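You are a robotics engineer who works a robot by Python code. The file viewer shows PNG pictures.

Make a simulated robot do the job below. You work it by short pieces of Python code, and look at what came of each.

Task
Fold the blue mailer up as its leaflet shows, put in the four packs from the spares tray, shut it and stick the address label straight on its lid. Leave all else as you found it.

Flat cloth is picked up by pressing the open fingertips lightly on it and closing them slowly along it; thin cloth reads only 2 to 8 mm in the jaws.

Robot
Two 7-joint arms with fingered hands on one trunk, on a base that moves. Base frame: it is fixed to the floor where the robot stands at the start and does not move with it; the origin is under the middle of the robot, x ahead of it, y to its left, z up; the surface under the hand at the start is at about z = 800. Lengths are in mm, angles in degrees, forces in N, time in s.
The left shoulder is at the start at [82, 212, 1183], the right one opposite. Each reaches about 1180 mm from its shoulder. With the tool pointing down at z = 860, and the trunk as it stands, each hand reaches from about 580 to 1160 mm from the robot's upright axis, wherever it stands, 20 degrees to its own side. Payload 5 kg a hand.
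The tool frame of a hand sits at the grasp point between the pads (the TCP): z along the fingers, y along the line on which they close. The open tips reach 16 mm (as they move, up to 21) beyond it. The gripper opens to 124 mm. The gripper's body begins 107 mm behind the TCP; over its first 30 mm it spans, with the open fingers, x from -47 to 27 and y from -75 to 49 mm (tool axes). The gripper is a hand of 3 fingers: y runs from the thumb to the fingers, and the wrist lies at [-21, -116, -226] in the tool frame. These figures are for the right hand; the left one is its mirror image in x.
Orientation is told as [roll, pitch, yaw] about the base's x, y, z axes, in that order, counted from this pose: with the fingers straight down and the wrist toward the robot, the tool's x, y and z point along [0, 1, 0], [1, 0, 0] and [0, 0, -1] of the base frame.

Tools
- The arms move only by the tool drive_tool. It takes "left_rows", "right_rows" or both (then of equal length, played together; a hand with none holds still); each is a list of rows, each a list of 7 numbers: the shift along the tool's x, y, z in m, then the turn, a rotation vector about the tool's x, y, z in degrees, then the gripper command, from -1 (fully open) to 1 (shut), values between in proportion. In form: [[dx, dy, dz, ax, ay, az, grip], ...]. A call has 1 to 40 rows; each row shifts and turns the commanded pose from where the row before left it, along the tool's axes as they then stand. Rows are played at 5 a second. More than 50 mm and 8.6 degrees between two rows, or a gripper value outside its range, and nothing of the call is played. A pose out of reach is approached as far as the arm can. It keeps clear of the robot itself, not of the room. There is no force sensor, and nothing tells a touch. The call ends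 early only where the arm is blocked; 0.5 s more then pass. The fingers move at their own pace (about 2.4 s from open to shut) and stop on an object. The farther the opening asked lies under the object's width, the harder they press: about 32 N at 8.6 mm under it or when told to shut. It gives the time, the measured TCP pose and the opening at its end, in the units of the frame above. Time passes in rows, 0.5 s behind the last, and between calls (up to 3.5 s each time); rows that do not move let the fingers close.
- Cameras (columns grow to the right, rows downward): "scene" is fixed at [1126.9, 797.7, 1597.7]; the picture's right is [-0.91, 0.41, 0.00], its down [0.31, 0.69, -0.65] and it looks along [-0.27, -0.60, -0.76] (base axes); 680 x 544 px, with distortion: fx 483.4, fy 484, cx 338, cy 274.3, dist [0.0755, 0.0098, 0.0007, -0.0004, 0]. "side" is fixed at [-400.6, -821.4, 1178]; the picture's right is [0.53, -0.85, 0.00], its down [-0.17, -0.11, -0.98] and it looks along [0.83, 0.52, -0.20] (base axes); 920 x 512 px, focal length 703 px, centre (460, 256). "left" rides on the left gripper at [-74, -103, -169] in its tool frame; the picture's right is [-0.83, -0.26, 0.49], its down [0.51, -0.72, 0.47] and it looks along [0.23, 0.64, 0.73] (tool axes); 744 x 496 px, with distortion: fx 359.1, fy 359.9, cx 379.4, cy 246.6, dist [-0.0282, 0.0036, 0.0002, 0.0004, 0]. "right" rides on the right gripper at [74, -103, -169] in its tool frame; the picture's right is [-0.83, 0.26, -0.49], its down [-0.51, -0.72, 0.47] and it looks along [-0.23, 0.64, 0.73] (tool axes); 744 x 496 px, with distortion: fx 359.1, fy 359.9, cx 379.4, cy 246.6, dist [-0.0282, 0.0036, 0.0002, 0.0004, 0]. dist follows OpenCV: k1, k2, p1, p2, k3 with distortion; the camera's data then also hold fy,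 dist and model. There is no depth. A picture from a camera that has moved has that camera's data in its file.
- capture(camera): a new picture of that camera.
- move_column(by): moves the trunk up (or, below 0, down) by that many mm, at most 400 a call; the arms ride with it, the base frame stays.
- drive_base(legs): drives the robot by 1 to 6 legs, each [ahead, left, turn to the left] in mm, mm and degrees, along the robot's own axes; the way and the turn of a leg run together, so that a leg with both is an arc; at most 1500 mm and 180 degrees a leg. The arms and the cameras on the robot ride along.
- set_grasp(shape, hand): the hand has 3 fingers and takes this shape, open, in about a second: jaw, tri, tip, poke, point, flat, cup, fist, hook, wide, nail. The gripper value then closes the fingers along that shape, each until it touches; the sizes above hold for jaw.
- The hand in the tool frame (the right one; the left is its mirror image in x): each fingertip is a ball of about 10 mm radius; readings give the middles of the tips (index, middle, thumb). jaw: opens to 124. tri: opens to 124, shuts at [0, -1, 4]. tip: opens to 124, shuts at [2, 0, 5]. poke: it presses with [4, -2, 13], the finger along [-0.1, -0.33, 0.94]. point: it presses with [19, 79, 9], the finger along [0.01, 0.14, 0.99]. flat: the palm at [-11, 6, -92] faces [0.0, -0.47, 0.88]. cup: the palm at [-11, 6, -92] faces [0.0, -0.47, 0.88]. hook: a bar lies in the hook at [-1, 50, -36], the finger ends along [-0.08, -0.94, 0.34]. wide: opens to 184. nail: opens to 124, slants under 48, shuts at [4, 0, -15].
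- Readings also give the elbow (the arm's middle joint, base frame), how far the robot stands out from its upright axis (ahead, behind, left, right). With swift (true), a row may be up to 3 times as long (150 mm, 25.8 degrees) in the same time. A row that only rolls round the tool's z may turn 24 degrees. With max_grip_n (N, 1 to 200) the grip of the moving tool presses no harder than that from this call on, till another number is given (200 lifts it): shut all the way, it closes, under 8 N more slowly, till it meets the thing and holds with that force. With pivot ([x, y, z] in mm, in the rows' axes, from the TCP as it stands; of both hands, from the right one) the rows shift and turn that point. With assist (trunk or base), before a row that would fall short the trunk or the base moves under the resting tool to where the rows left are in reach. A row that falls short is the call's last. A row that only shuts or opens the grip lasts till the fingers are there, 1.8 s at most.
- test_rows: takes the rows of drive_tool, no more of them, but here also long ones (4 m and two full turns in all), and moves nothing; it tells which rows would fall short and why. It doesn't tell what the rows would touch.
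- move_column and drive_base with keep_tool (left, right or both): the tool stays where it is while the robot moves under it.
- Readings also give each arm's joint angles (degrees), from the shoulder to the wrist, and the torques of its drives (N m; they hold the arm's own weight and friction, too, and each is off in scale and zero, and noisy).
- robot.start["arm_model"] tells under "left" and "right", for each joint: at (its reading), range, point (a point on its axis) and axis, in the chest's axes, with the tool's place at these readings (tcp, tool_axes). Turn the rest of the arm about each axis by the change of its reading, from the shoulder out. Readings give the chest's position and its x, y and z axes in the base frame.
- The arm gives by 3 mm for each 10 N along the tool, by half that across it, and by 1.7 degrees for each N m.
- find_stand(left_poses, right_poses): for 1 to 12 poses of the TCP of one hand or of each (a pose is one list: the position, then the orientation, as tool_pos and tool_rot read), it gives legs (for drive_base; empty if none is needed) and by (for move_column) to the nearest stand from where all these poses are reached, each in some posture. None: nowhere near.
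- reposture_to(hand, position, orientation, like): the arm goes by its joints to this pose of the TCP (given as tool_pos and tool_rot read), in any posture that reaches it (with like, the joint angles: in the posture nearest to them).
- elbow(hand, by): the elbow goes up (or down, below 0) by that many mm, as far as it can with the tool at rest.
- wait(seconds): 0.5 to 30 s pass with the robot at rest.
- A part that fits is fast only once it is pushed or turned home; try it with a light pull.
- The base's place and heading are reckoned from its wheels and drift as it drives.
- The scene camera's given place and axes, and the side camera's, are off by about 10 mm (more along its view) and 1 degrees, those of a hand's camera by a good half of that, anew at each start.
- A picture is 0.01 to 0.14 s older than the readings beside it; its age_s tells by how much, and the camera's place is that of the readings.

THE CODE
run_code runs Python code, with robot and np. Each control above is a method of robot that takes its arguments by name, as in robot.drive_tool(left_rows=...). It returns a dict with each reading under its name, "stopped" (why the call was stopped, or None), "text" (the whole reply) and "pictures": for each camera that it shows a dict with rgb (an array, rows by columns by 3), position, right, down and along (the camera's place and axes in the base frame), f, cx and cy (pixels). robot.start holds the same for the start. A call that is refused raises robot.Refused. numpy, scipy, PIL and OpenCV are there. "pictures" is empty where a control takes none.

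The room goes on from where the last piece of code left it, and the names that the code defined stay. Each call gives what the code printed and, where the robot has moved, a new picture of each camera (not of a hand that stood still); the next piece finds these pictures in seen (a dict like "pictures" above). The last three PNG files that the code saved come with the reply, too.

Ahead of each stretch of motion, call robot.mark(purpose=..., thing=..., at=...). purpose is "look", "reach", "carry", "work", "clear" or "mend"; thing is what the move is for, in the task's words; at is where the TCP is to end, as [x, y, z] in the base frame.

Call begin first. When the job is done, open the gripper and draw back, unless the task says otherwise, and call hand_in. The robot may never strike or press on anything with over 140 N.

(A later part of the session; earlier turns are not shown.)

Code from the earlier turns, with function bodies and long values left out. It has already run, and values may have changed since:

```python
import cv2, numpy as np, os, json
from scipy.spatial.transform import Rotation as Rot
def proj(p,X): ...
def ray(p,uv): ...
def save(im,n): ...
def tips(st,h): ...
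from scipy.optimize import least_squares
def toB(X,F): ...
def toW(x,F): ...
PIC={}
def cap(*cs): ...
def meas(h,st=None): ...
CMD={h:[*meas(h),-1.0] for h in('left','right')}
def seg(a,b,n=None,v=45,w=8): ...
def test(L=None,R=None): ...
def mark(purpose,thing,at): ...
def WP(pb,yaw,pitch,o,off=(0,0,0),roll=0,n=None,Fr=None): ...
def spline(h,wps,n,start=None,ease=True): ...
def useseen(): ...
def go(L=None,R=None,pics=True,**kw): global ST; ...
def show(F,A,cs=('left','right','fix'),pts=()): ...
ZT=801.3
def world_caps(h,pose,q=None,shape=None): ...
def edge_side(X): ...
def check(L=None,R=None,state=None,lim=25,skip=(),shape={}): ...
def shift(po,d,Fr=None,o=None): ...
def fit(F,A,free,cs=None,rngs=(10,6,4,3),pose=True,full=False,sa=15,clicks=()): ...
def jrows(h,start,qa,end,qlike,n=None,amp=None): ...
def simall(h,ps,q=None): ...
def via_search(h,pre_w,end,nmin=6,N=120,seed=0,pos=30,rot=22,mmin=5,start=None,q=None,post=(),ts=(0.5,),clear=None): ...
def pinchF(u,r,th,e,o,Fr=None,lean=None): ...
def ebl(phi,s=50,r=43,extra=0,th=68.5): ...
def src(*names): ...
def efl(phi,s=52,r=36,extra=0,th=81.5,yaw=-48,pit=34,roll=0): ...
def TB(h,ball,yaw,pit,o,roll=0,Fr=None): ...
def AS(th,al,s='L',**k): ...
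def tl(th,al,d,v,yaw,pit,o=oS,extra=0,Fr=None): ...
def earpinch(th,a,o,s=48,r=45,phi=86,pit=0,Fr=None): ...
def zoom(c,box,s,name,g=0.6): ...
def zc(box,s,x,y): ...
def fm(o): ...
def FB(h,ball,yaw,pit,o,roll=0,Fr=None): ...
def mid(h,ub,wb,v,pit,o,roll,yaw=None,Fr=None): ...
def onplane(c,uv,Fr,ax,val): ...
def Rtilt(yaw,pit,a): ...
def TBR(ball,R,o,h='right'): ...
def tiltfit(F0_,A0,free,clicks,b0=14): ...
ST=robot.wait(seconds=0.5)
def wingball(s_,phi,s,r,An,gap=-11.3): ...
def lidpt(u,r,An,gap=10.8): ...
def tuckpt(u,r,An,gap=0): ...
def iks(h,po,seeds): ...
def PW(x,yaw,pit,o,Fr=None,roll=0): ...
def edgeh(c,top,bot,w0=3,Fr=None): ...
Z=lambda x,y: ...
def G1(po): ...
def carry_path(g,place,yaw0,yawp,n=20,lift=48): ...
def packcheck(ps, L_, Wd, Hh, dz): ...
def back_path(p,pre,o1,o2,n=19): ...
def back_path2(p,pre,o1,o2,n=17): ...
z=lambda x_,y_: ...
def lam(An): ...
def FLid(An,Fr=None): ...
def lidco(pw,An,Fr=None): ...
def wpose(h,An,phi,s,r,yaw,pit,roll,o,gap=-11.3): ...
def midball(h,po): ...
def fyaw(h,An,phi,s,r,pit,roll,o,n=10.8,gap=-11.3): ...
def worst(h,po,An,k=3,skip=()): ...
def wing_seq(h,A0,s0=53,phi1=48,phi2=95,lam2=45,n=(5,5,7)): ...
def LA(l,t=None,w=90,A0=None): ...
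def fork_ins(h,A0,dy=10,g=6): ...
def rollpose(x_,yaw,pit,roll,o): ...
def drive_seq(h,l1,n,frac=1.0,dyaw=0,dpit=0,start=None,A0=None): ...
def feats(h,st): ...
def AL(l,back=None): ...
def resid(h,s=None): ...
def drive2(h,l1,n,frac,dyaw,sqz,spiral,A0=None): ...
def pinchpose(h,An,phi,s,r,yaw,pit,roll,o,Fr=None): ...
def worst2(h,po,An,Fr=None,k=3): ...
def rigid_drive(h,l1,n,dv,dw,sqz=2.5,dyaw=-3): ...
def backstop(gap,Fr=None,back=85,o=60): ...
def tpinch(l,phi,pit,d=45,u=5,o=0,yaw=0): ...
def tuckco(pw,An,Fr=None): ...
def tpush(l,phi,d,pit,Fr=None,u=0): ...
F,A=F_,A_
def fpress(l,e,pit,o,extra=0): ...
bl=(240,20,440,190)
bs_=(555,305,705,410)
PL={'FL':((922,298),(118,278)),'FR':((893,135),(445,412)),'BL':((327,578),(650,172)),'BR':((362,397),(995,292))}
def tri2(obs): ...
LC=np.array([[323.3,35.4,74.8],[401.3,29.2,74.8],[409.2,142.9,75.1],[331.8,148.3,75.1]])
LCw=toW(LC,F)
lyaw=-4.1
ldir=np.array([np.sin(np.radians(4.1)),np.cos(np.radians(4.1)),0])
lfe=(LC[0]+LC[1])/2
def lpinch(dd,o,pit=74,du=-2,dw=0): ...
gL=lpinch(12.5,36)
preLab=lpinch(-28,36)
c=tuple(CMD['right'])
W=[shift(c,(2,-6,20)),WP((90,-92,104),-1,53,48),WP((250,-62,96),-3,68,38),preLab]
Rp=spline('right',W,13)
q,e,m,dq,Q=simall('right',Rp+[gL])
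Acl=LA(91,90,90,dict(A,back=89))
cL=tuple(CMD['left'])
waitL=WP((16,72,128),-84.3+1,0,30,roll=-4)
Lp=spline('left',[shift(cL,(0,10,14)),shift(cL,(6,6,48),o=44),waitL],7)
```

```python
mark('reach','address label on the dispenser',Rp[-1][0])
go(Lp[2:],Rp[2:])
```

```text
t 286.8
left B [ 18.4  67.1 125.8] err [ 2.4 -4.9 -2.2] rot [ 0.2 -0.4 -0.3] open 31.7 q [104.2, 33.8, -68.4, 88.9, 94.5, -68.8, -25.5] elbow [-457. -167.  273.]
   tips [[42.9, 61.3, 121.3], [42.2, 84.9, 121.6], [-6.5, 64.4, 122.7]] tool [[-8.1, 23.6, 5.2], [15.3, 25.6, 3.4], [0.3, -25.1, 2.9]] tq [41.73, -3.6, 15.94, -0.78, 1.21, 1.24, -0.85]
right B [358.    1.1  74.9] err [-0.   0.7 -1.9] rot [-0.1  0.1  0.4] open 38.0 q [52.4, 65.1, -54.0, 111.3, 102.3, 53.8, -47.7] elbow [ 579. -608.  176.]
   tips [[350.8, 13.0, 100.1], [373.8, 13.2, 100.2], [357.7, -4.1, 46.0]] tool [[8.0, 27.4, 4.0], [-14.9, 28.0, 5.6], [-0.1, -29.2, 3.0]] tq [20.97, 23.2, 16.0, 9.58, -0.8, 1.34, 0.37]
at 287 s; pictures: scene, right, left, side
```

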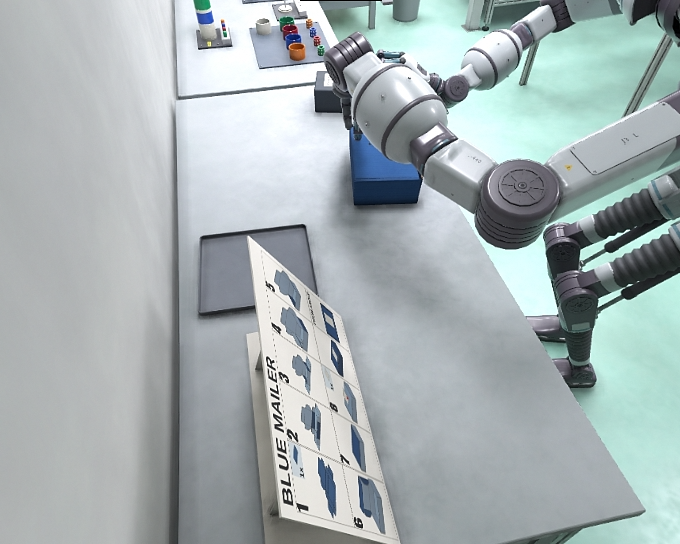

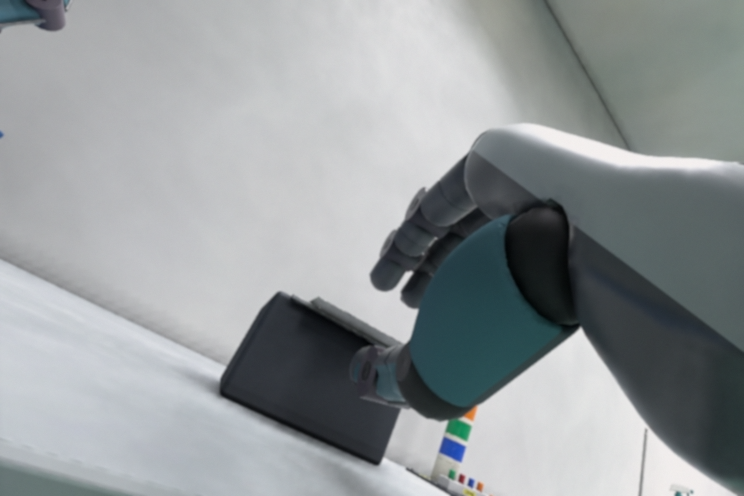

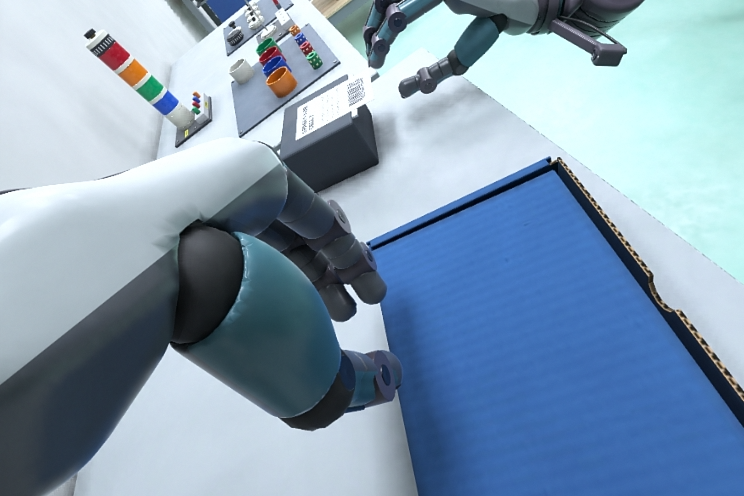

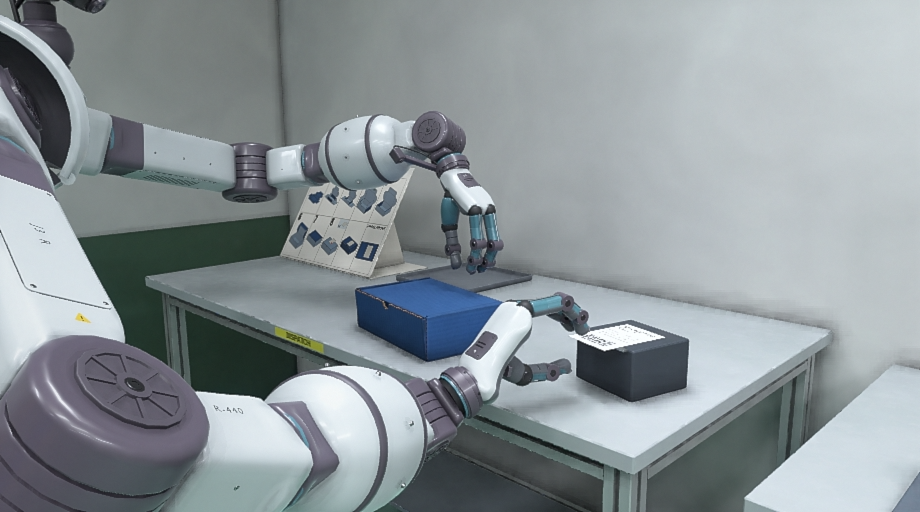

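```python
useseen()
def drawpts(c,box,s,pts,name,g=0.7,close=True):
    x0,y0,x1,y1=box;im=cv2.resize(PIC[c]['rgb'][y0:y1,x0:x1],None,fx=s,fy=s,interpolation=cv2.INTER_CUBIC);im=np.ascontiguousarray((255*(im/255.)**g).astype(np.uint8))
    for P_ in pts:
        uv=(proj(PIC[c],np.array(P_))-[x0,y0]+.5)*s
        for a in uv: cv2.circle(im,tuple(int(v) for v in a),4,(255,60,0),1)
        if close and len(uv)>2: cv2.polylines(im,[np.round(uv).astype(np.int32)],True,(255,60,0),1)
    save(im,name+'.png')
drawpts('right',(260,250,440,400),7,[LCw],'a',0.6)
drawpts('left',(270,20,470,170),7,[LCw,tips(ST,'right')[:1],tips(ST,'right')[1:2],tips(ST,'right')[2:]],'b',1.0)
print(toB(np.array(PIC['right']['position']),F))
```

```text
[ 276.9 -182.8   24.5]
at 287 s; pictures: a.png, b.png
```

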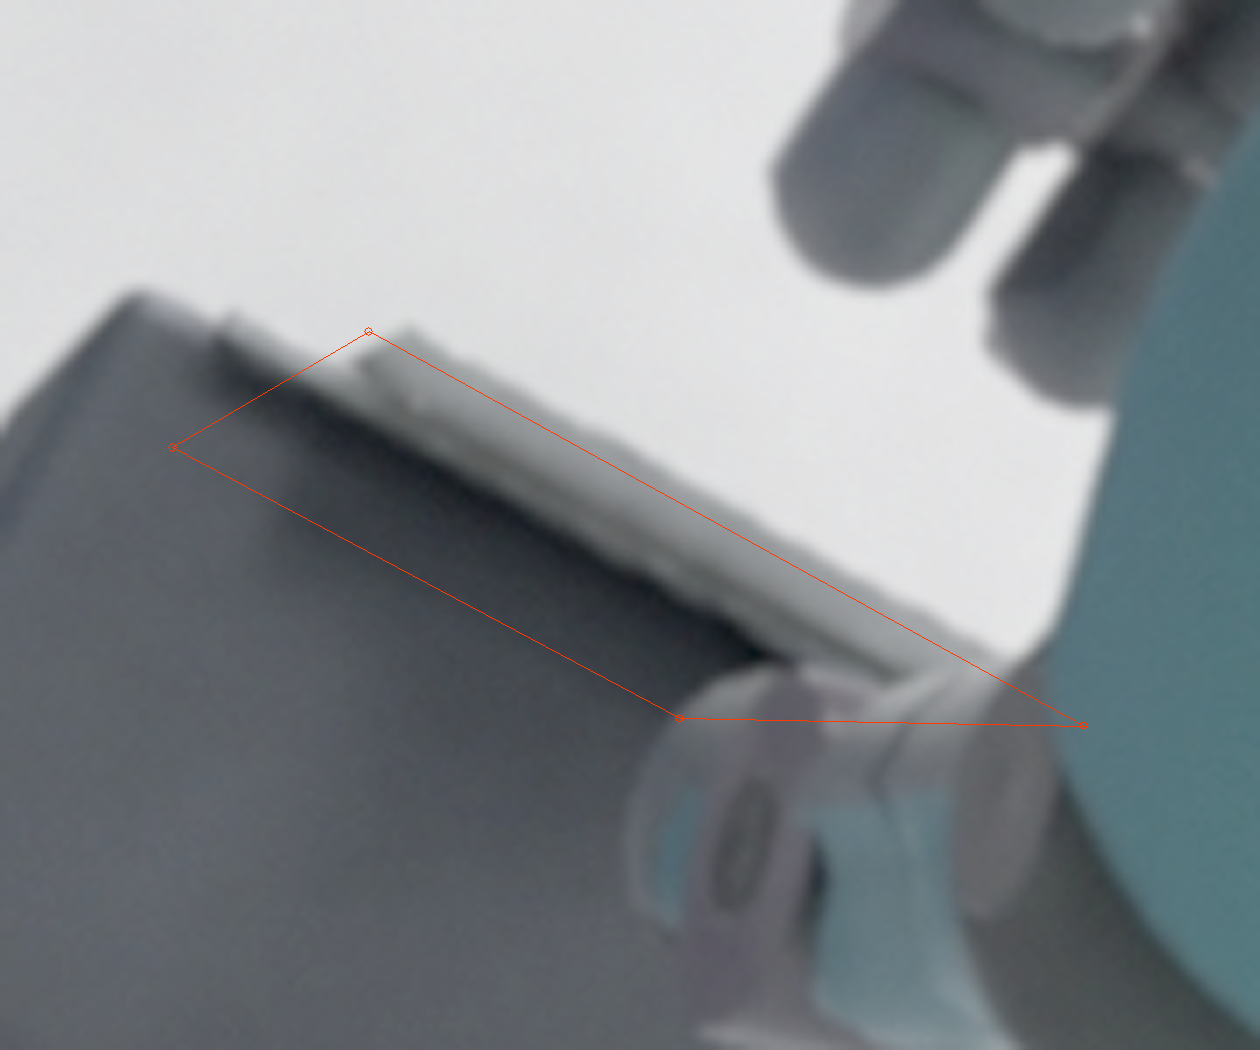

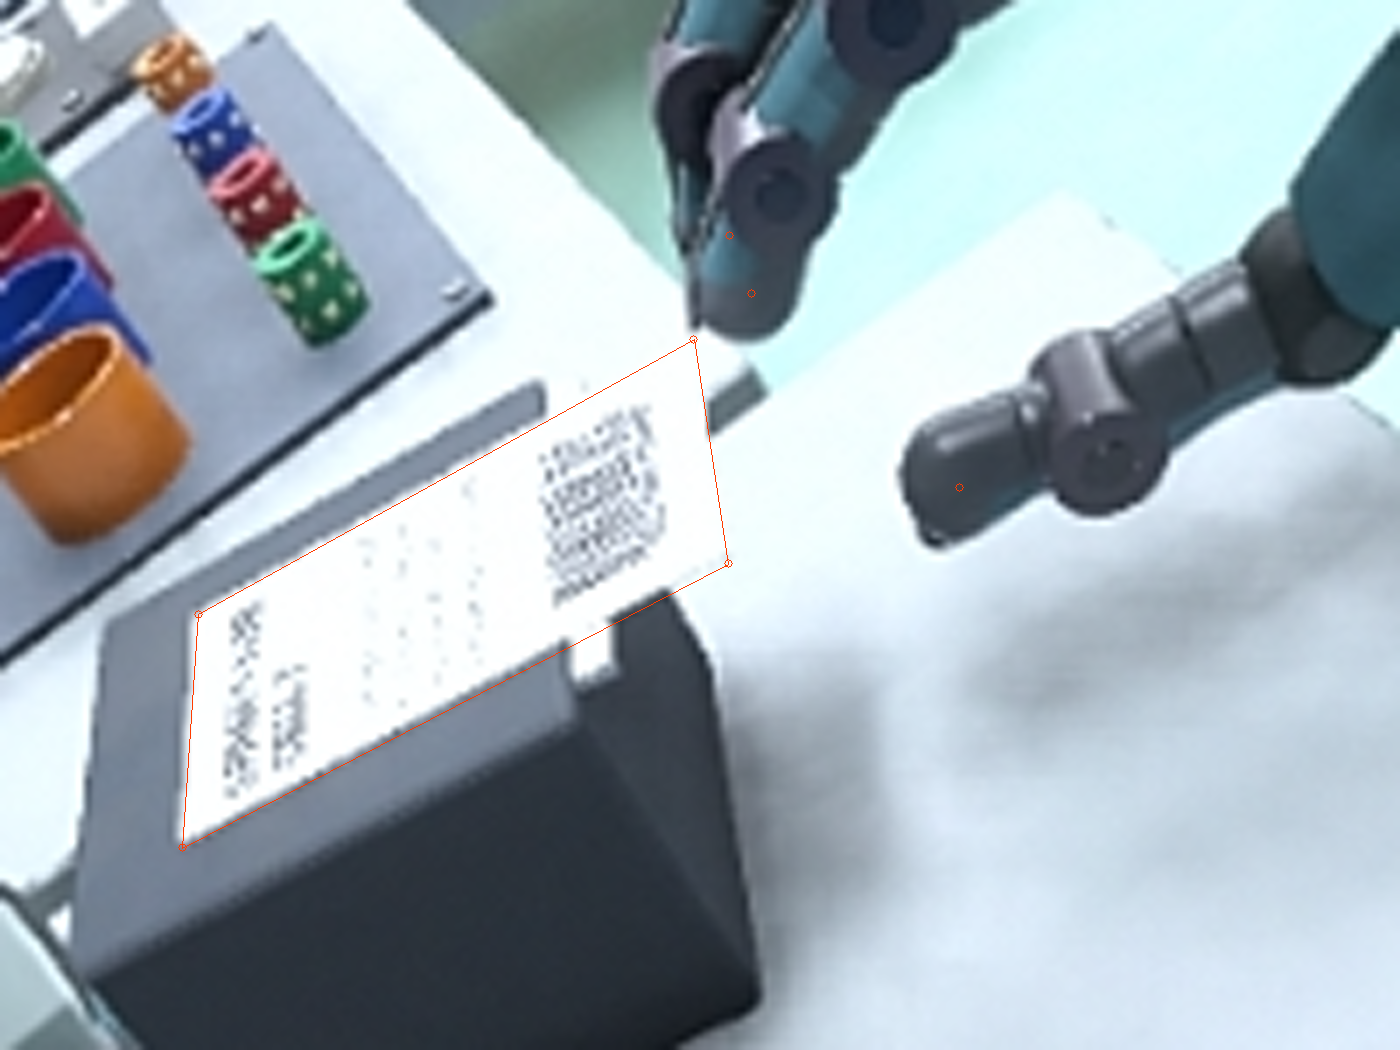

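```python
gL=WP(lfe+ldir*14+[-1,0,76.3-74.8+1.5],lyaw,74,36,off=(0,-2.5,4.4))
print(np.round(toB(gL[0],F),1))
Rg=seg(tuple(CMD['right']),gL,3)
Rg=[Rg[0],(Rg[1][0]*0.6+Rg[2][0]*0.4,Rg[1][1],Rg[1][2]),gL,G1(gL)]
mark('reach','address label',gL[0])
go(None,Rg,max_grip_n=20);print(resid('right'))
```

```text
[362.   42.7  81.4]
t 289.8
left B [ 18.3  67.2 125.7] err [ 2.3 -4.8 -2.3] rot [ 0.2 -0.4 -0.3] open 31.7 q [104.1, 33.8, -68.5, 88.8, 94.5, -68.7, -25.5] elbow [-457. -167.  273.]
   tips [[42.7, 61.5, 121.2], [42.1, 85.0, 121.5], [-6.7, 64.5, 122.6]] tool [[-8.1, 23.6, 5.2], [15.3, 25.6, 3.4], [0.3, -25.1, 2.9]] tq [41.85, -3.67, 15.96, -0.08, 1.15, 1.3, -0.9]
right B [361.8  43.4  79.9] err [-0.2  0.7 -1.5] rot [-0.2  0.1  0.2] open 0.0 q [56.5, 61.6, -54.1, 106.6, 103.1, 50.3, -47.9] elbow [ 564. -580.  161.]
   tips [[354.0, 49.9, 82.8], [377.3, 47.6, 83.7], [361.3, 43.7, 68.9]] tool [[8.2, 4.4, 4.9], [-15.2, 5.1, 4.0], [0.5, -10.5, 3.3]] tq [22.94, 22.08, 15.82, 9.37, -0.7, 1.19, 0.41]
[-0.3 -0.3  0. ]
at 290 s; pictures: scene, right, side
```

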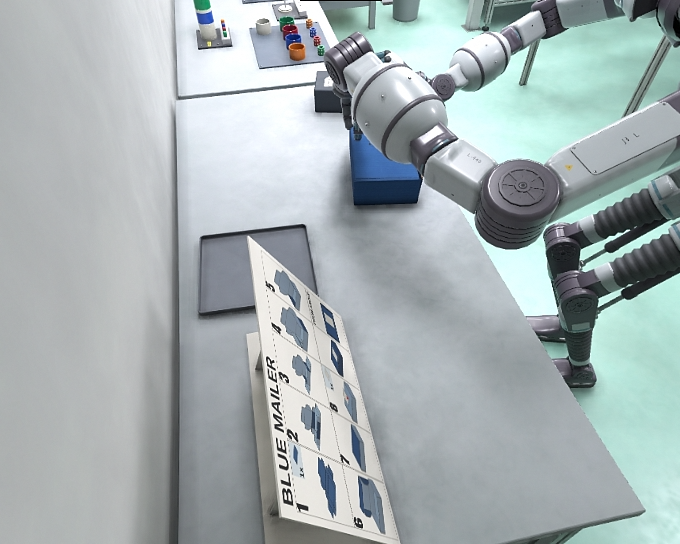

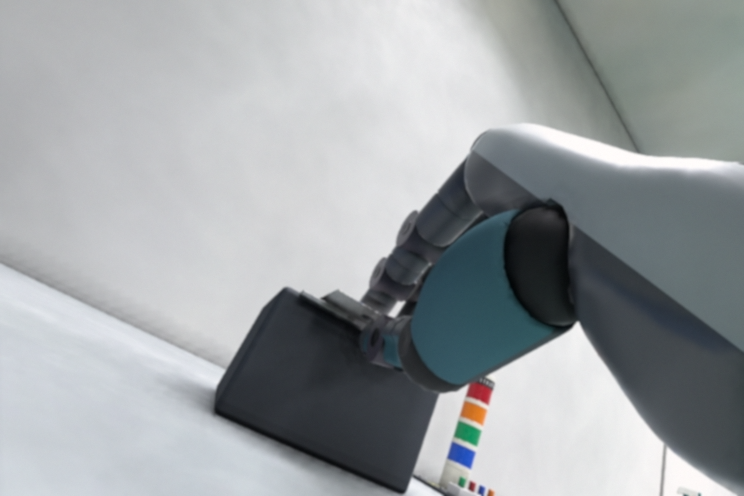

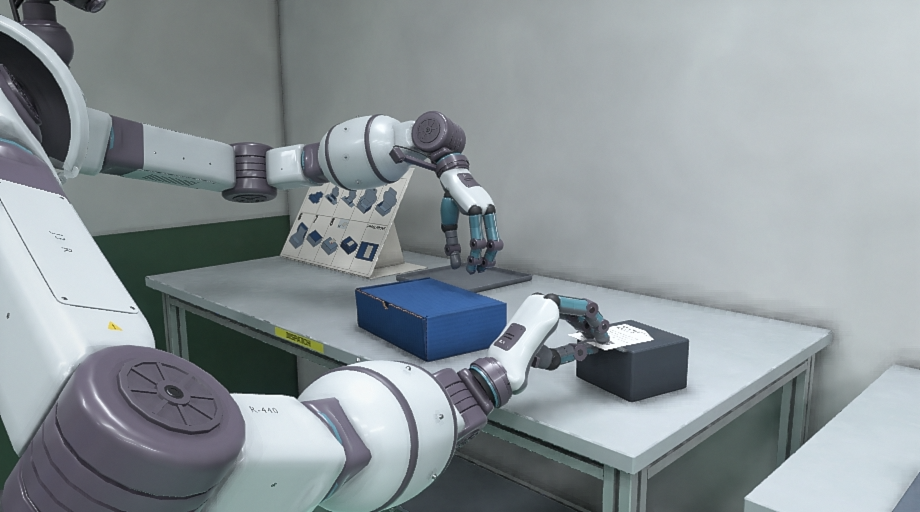

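```python
useseen();cap('left')
drawpts('left',(270,20,470,170),7,[LCw],'a',1.0)
drawpts('side',(545,290,705,410),8,[LCw],'b',0.9)
drawpts('right',(260,240,440,390),7,[LCw],'c',0.6)
```

```text
at 290 s; pictures: a.png, b.png, c.png
```

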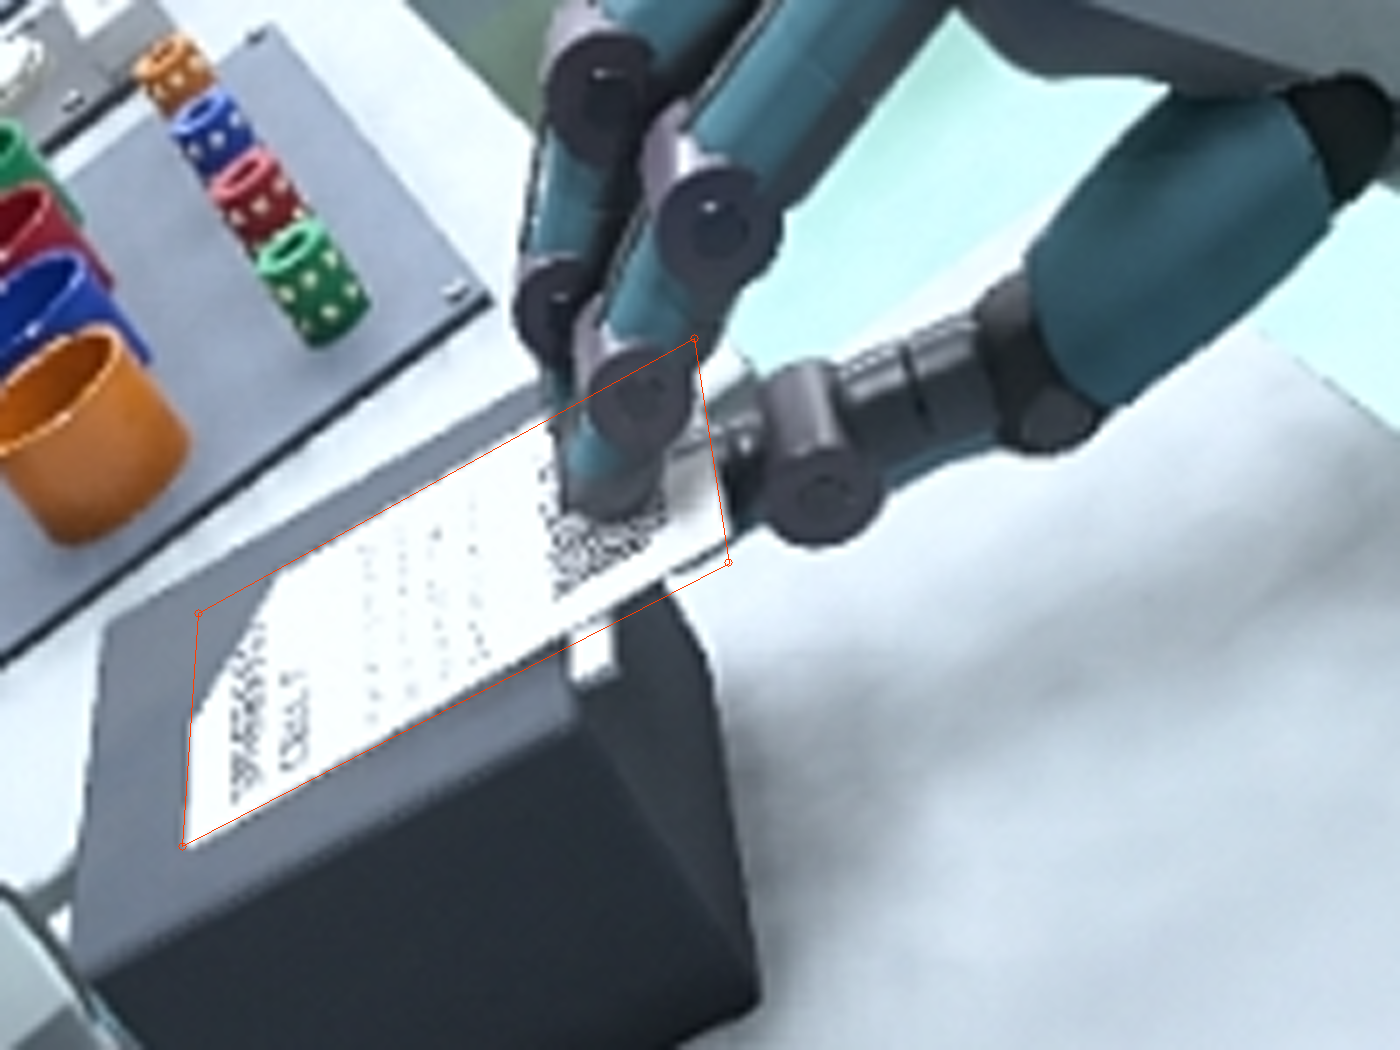

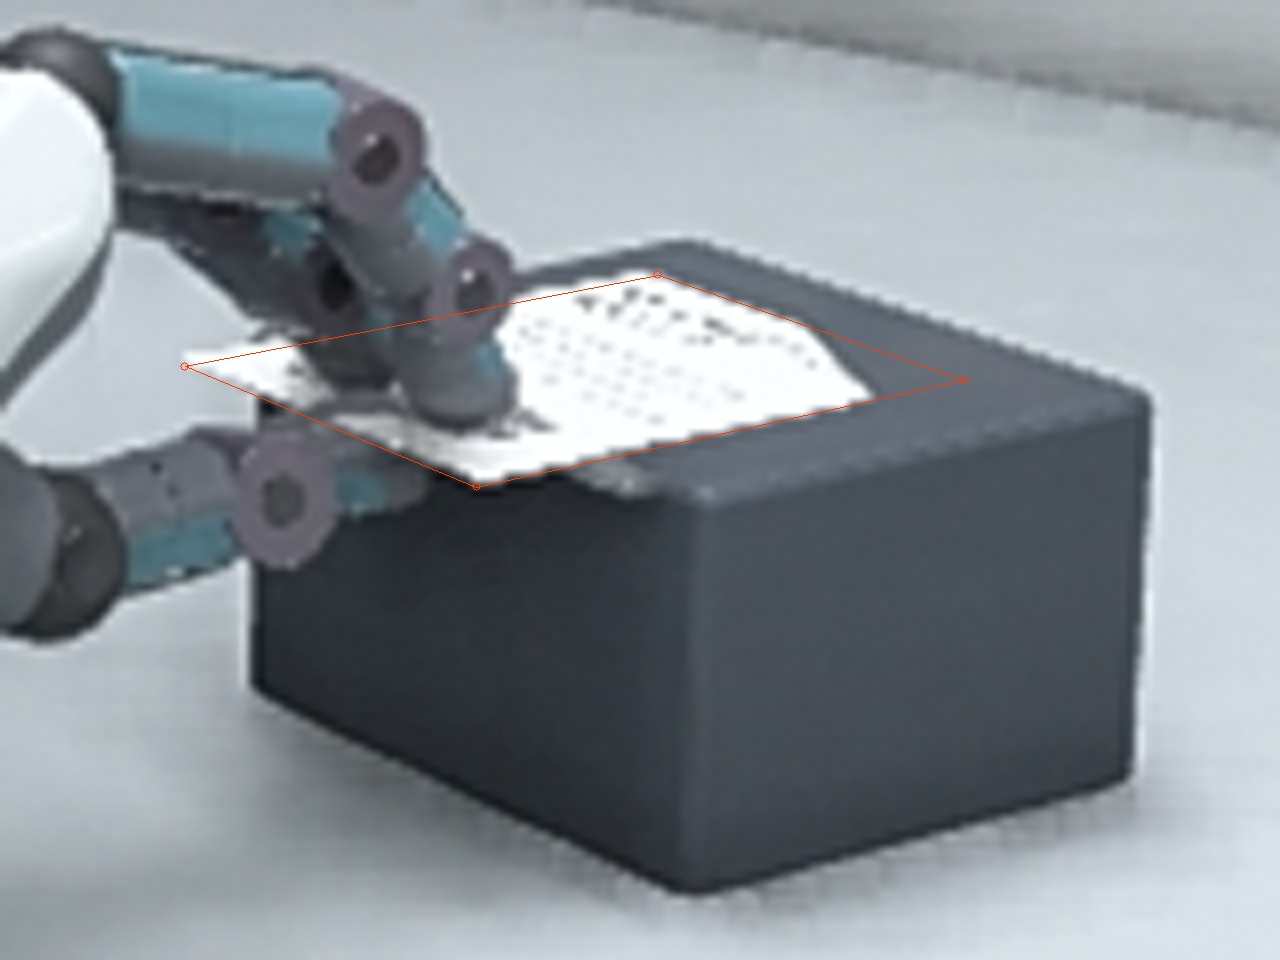

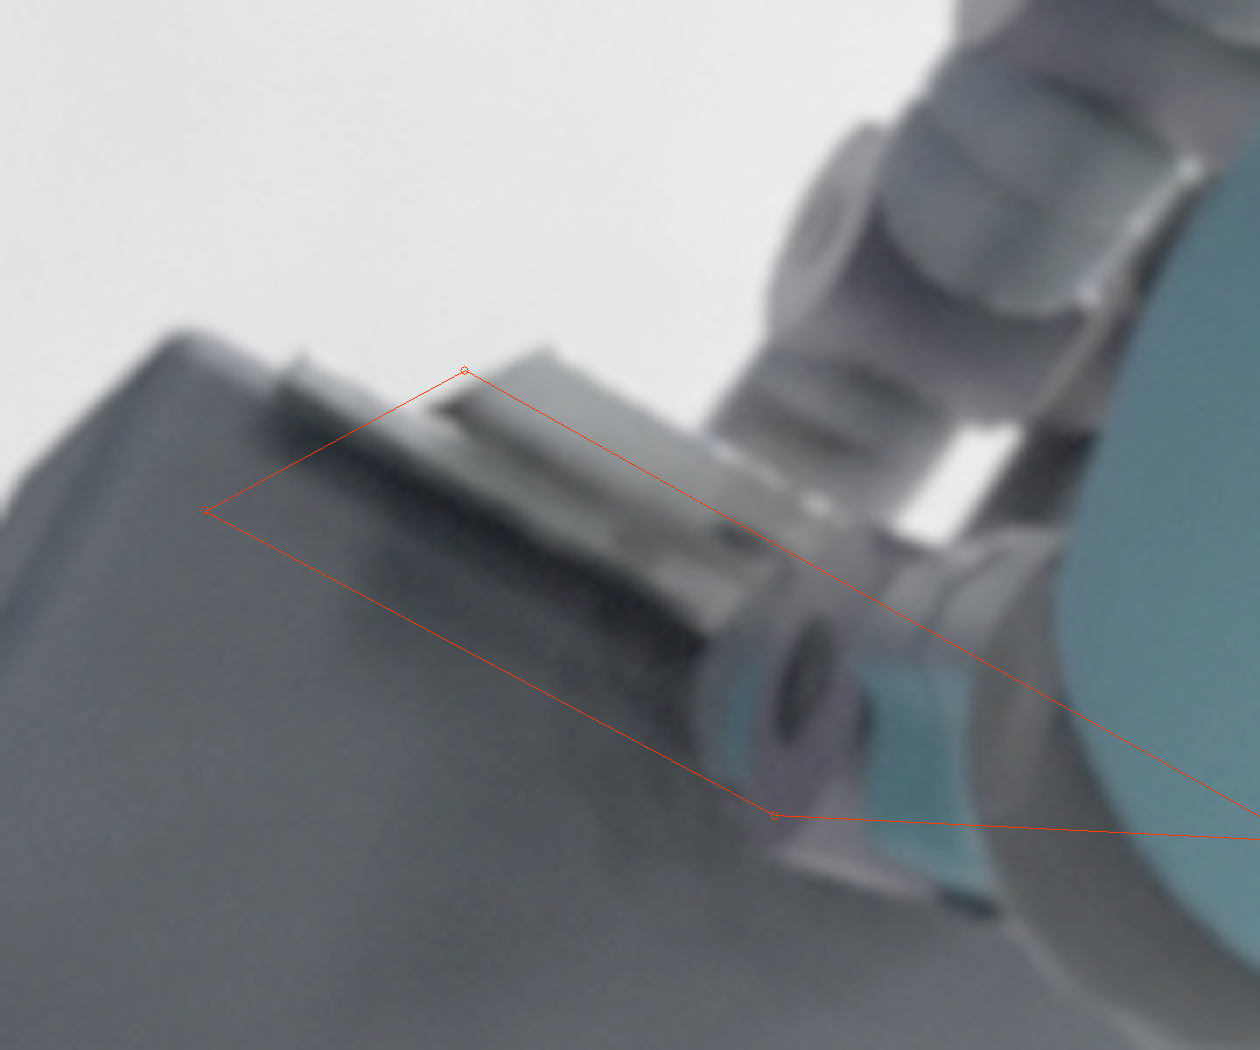

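```python
c=tuple(CMD['right'])
Rl=[shift(c,(0,-1,6)),shift(c,(0,-3,16)),shift(c,(-1,-7,31)),shift(c,(-4,-13,50))]
mark('carry','address label, peeled off the dispenser',Rl[-1][0])
go(None,Rl);print(resid('right'))
```

```text
t 291.1
left B [ 15.8  66.8 127.1] err [-0.2 -5.2 -0.9] rot [ 0.3 -0.4 -0.3] open 31.7 q [105.0, 34.0, -69.7, 88.8, 95.2, -68.0, -25.6] elbow [-461. -163.  276.]
   tips [[40.2, 61.0, 122.6], [39.6, 84.6, 122.9], [-9.1, 64.1, 124.0]] tool [[-8.1, 23.6, 5.2], [15.3, 25.6, 3.4], [0.3, -25.1, 2.9]] tq [41.34, -3.3, 15.69, -0.45, 1.2, 1.42, -0.86]
right B [357.6  28.2 130.7] err [-0.5 -1.5 -0.7] rot [-0.2  0.1  0.2] open 0.0 q [57.7, 65.5, -52.9, 113.2, 109.8, 50.1, -53.0] elbow [ 584. -588.  190.]
   tips [[349.8, 34.7, 133.6], [372.5, 32.5, 135.1], [357.1, 28.5, 119.7]] tool [[8.2, 4.4, 4.9], [-14.6, 5.7, 3.9], [0.5, -10.5, 3.3]] tq [22.26, 21.72, 16.35, 9.0, -0.94, 1.11, 0.38]
[-0.5 -0.2 -0. ]
at 291 s; pictures: scene, right, side
```

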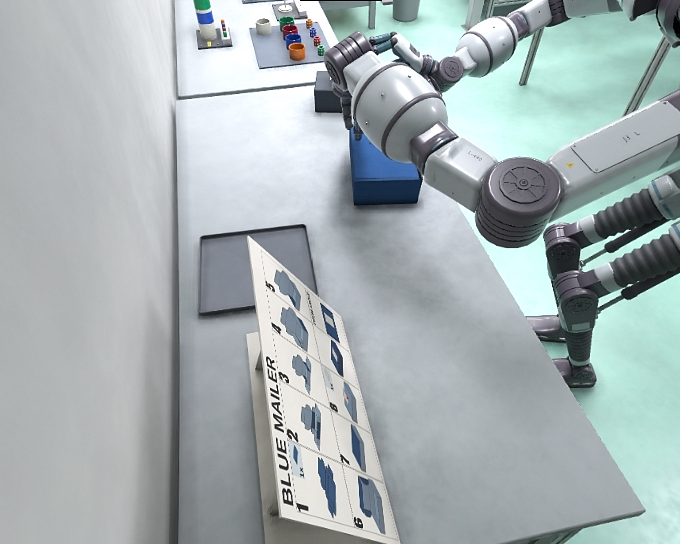

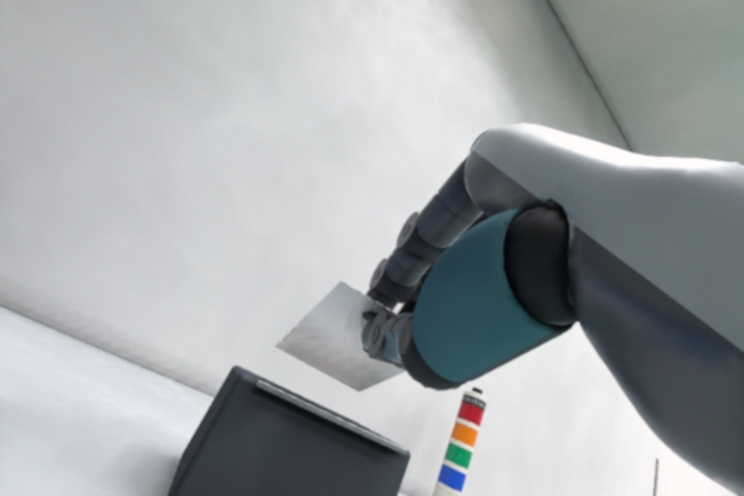

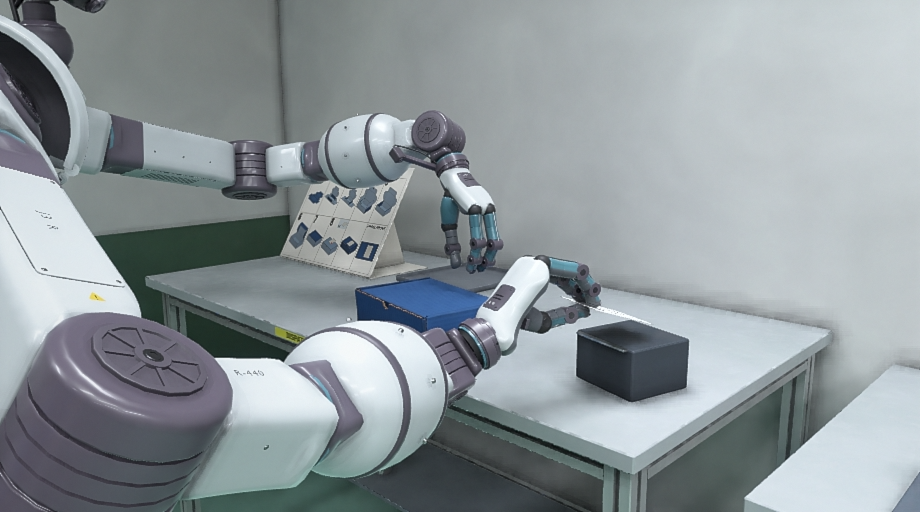

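```python
useseen();cap('left')
b1=(260,270,420,400);b2=(260,0,420,130);b3=(550,275,675,340)
zoom('right',b1,8,'a',0.8);zoom('left',b2,8,'b',1.6);zoom('side',b3,10,'c',1.3)
```

```text
at 291 s; pictures: a.png, b.png, c.png
```

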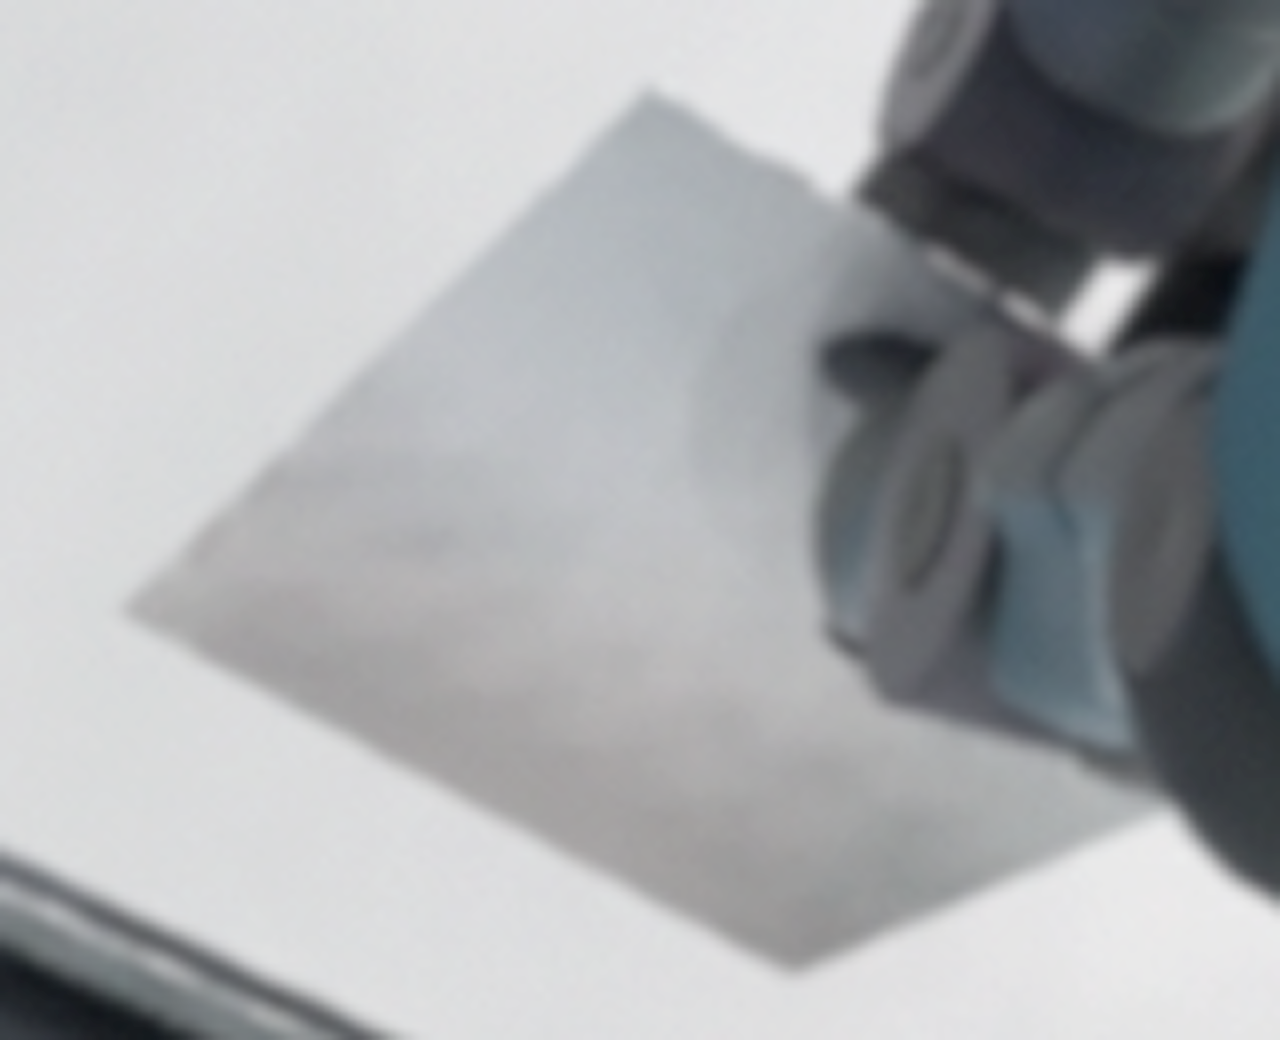

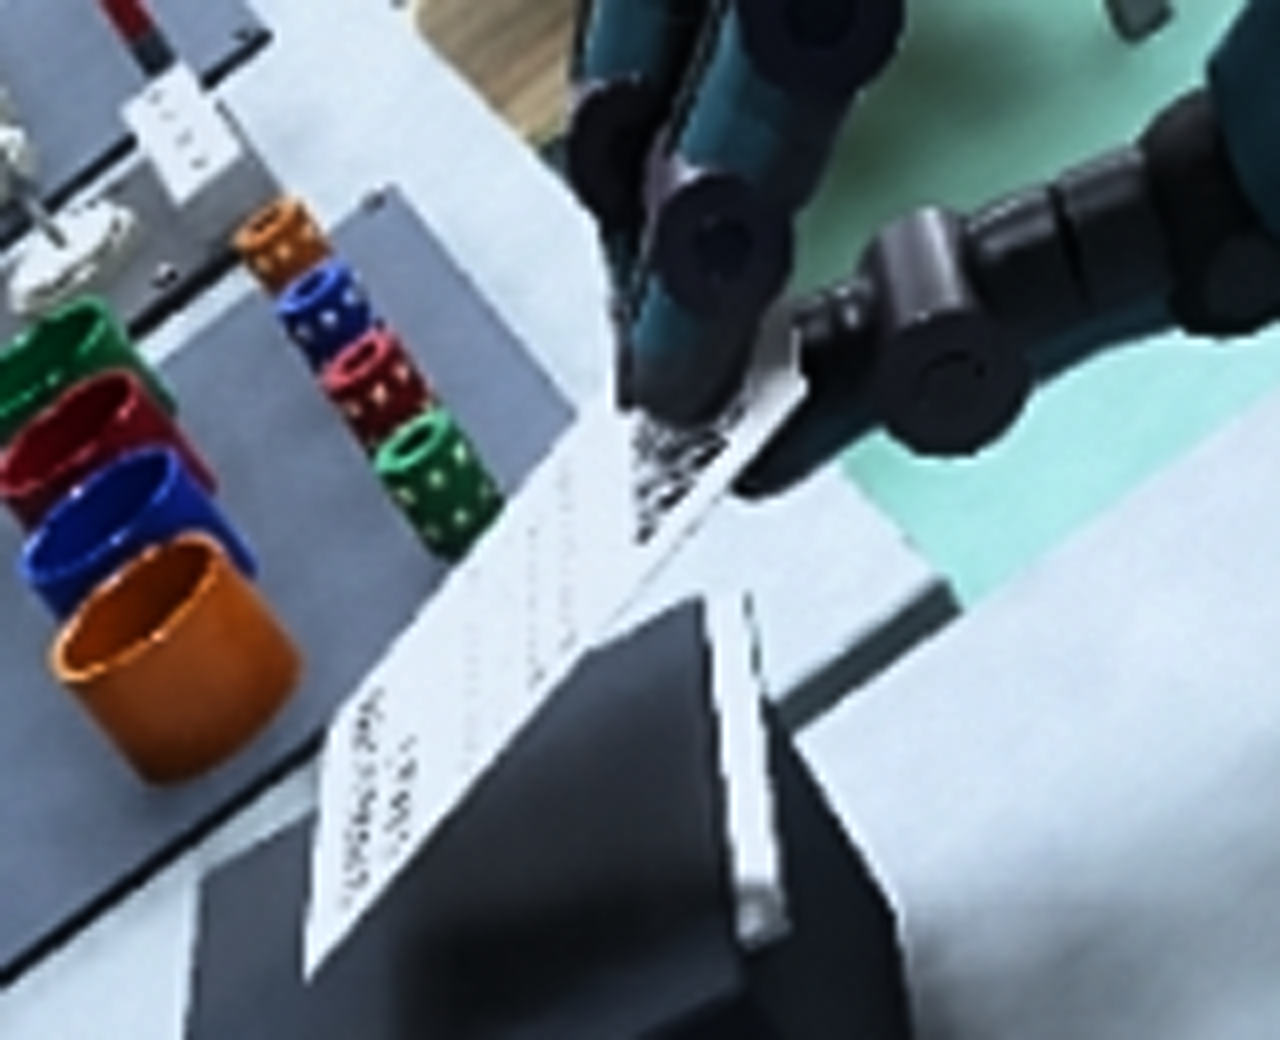

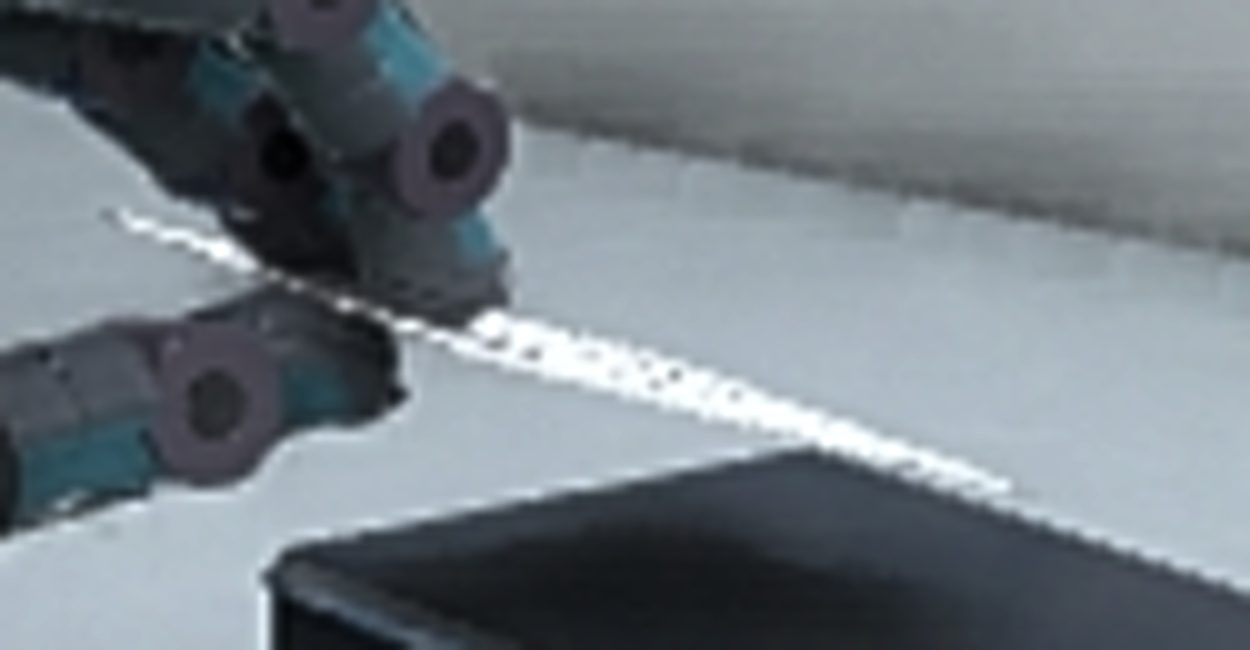

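```python
LW_,LL_=77.5,113.5
LP={'FL':(-LW_/2,0,0),'FR':(LW_/2,0,0),'BR':(LW_/2,LL_,0),'BL':(-LW_/2,LL_,0)}
def labfit(obs,x0,Fr=None):
    Fr=F if Fr is None else Fr
    def M(x):
        m=np.eye(4);m[:3,:3]=Rot.from_euler('ZXY',x[3:],degrees=True).as_matrix();m[:3,3]=x[:3];return Fr@m
    def r(x): return np.concatenate([(proj(PIC[c],toW(LP[k],M(x)))-uv)*w for c,k,uv,w in obs]+[(x-x0)*0.003])
    s=least_squares(r,np.array(x0,float));print('label front-edge centre',np.round(s.x[:3],1),'yaw,pitch,roll',np.round(s.x[3:],1),'res',np.round(s.fun[:-6],1).tolist());return M(s.x)
obs=[('right','FL',zc(b1,8,648,86),1),('right','BL',zc(b1,8,119,610),1),('right','BR',zc(b1,8,795,976),1),('left','FL',zc(b2,8,808,385),.6),('left','BL',zc(b2,8,305,985),.6),('left','BR',zc(b2,8,328,728),.6),('side','FL',zc(b3,10,108,208),.6),('side','BR',zc(b3,10,1030,497),.5)]
ML=labfit(obs,[357,18,132,-4,-20,0]);ML1=labfit(obs[:3]+[(c_,k,uv,w*0.15) for c_,k,uv,w in obs[3:]],[357,18,132,-4,-20,0])
pT,RT_=meas('right');HT=np.eye(4);HT[:3,:3]=RT_;HT[:3,3]=pT
for m in(ML,ML1):
    g_=np.linalg.inv(HT)@m;print('in tool',np.round(g_[:3,3],1),np.round(g_[:3,:3].T,3).tolist())
Acl=LA(91.3,90,90,dict(A,back=88,front=86))
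cl=[('left','sideR',196,-79,np.array([549.5,157.5])),('left','sideR',196,79,np.array([369.,241.5]))]
F_,A_=fit(F,Acl,['back','lid','front'],rngs=(8,5,3),sa=3,full=False)
show(F_,A_,cs=('left','fix'));print(toB(F_[:3,3],F),lam(A_))
```

```text
label front-edge centre [360.7  19.8 133.9] yaw,pitch,roll [ -2.8 -18.9   1.6] res [0.1, -0.1, -0.8, -0.4, 0.4, 0.3, -0.1, 0.6, 0.4, -0.8, 0.1, -0.4, 0.4, 0.3, 1.1, -0.0]
label front-edge centre [361.6  22.9 134.8] yaw,pitch,roll [ -2.9 -19.3   1.6] res [0.0, 0.0, -0.2, -0.1, 0.2, 0.1, -0.3, 0.1, -0.1, -0.1, -0.1, -0.0, 0.3, -0.0, 0.3, -0.0]
in tool [-3.7  0.8 -8.7] [[-1.0, -0.02, 0.017], [0.018, -0.048, 0.999], [-0.019, 0.999, 0.048]]
in tool [-4.4  2.6 -5.9] [[-1.0, -0.02, 0.015], [0.016, -0.054, 0.998], [-0.02, 0.998, 0.055]]
fit shift [ 0.4 -2.4  0.6] {'back': (88.3, 98), 'lid': (93.0, 57), 'front': (87.2, 37)} n [183, 127, 80] mad 0.45
[ 0.4 -2.4  0. ] 91.32214993500446
at 291 s; pictures: a.png, b.png
```

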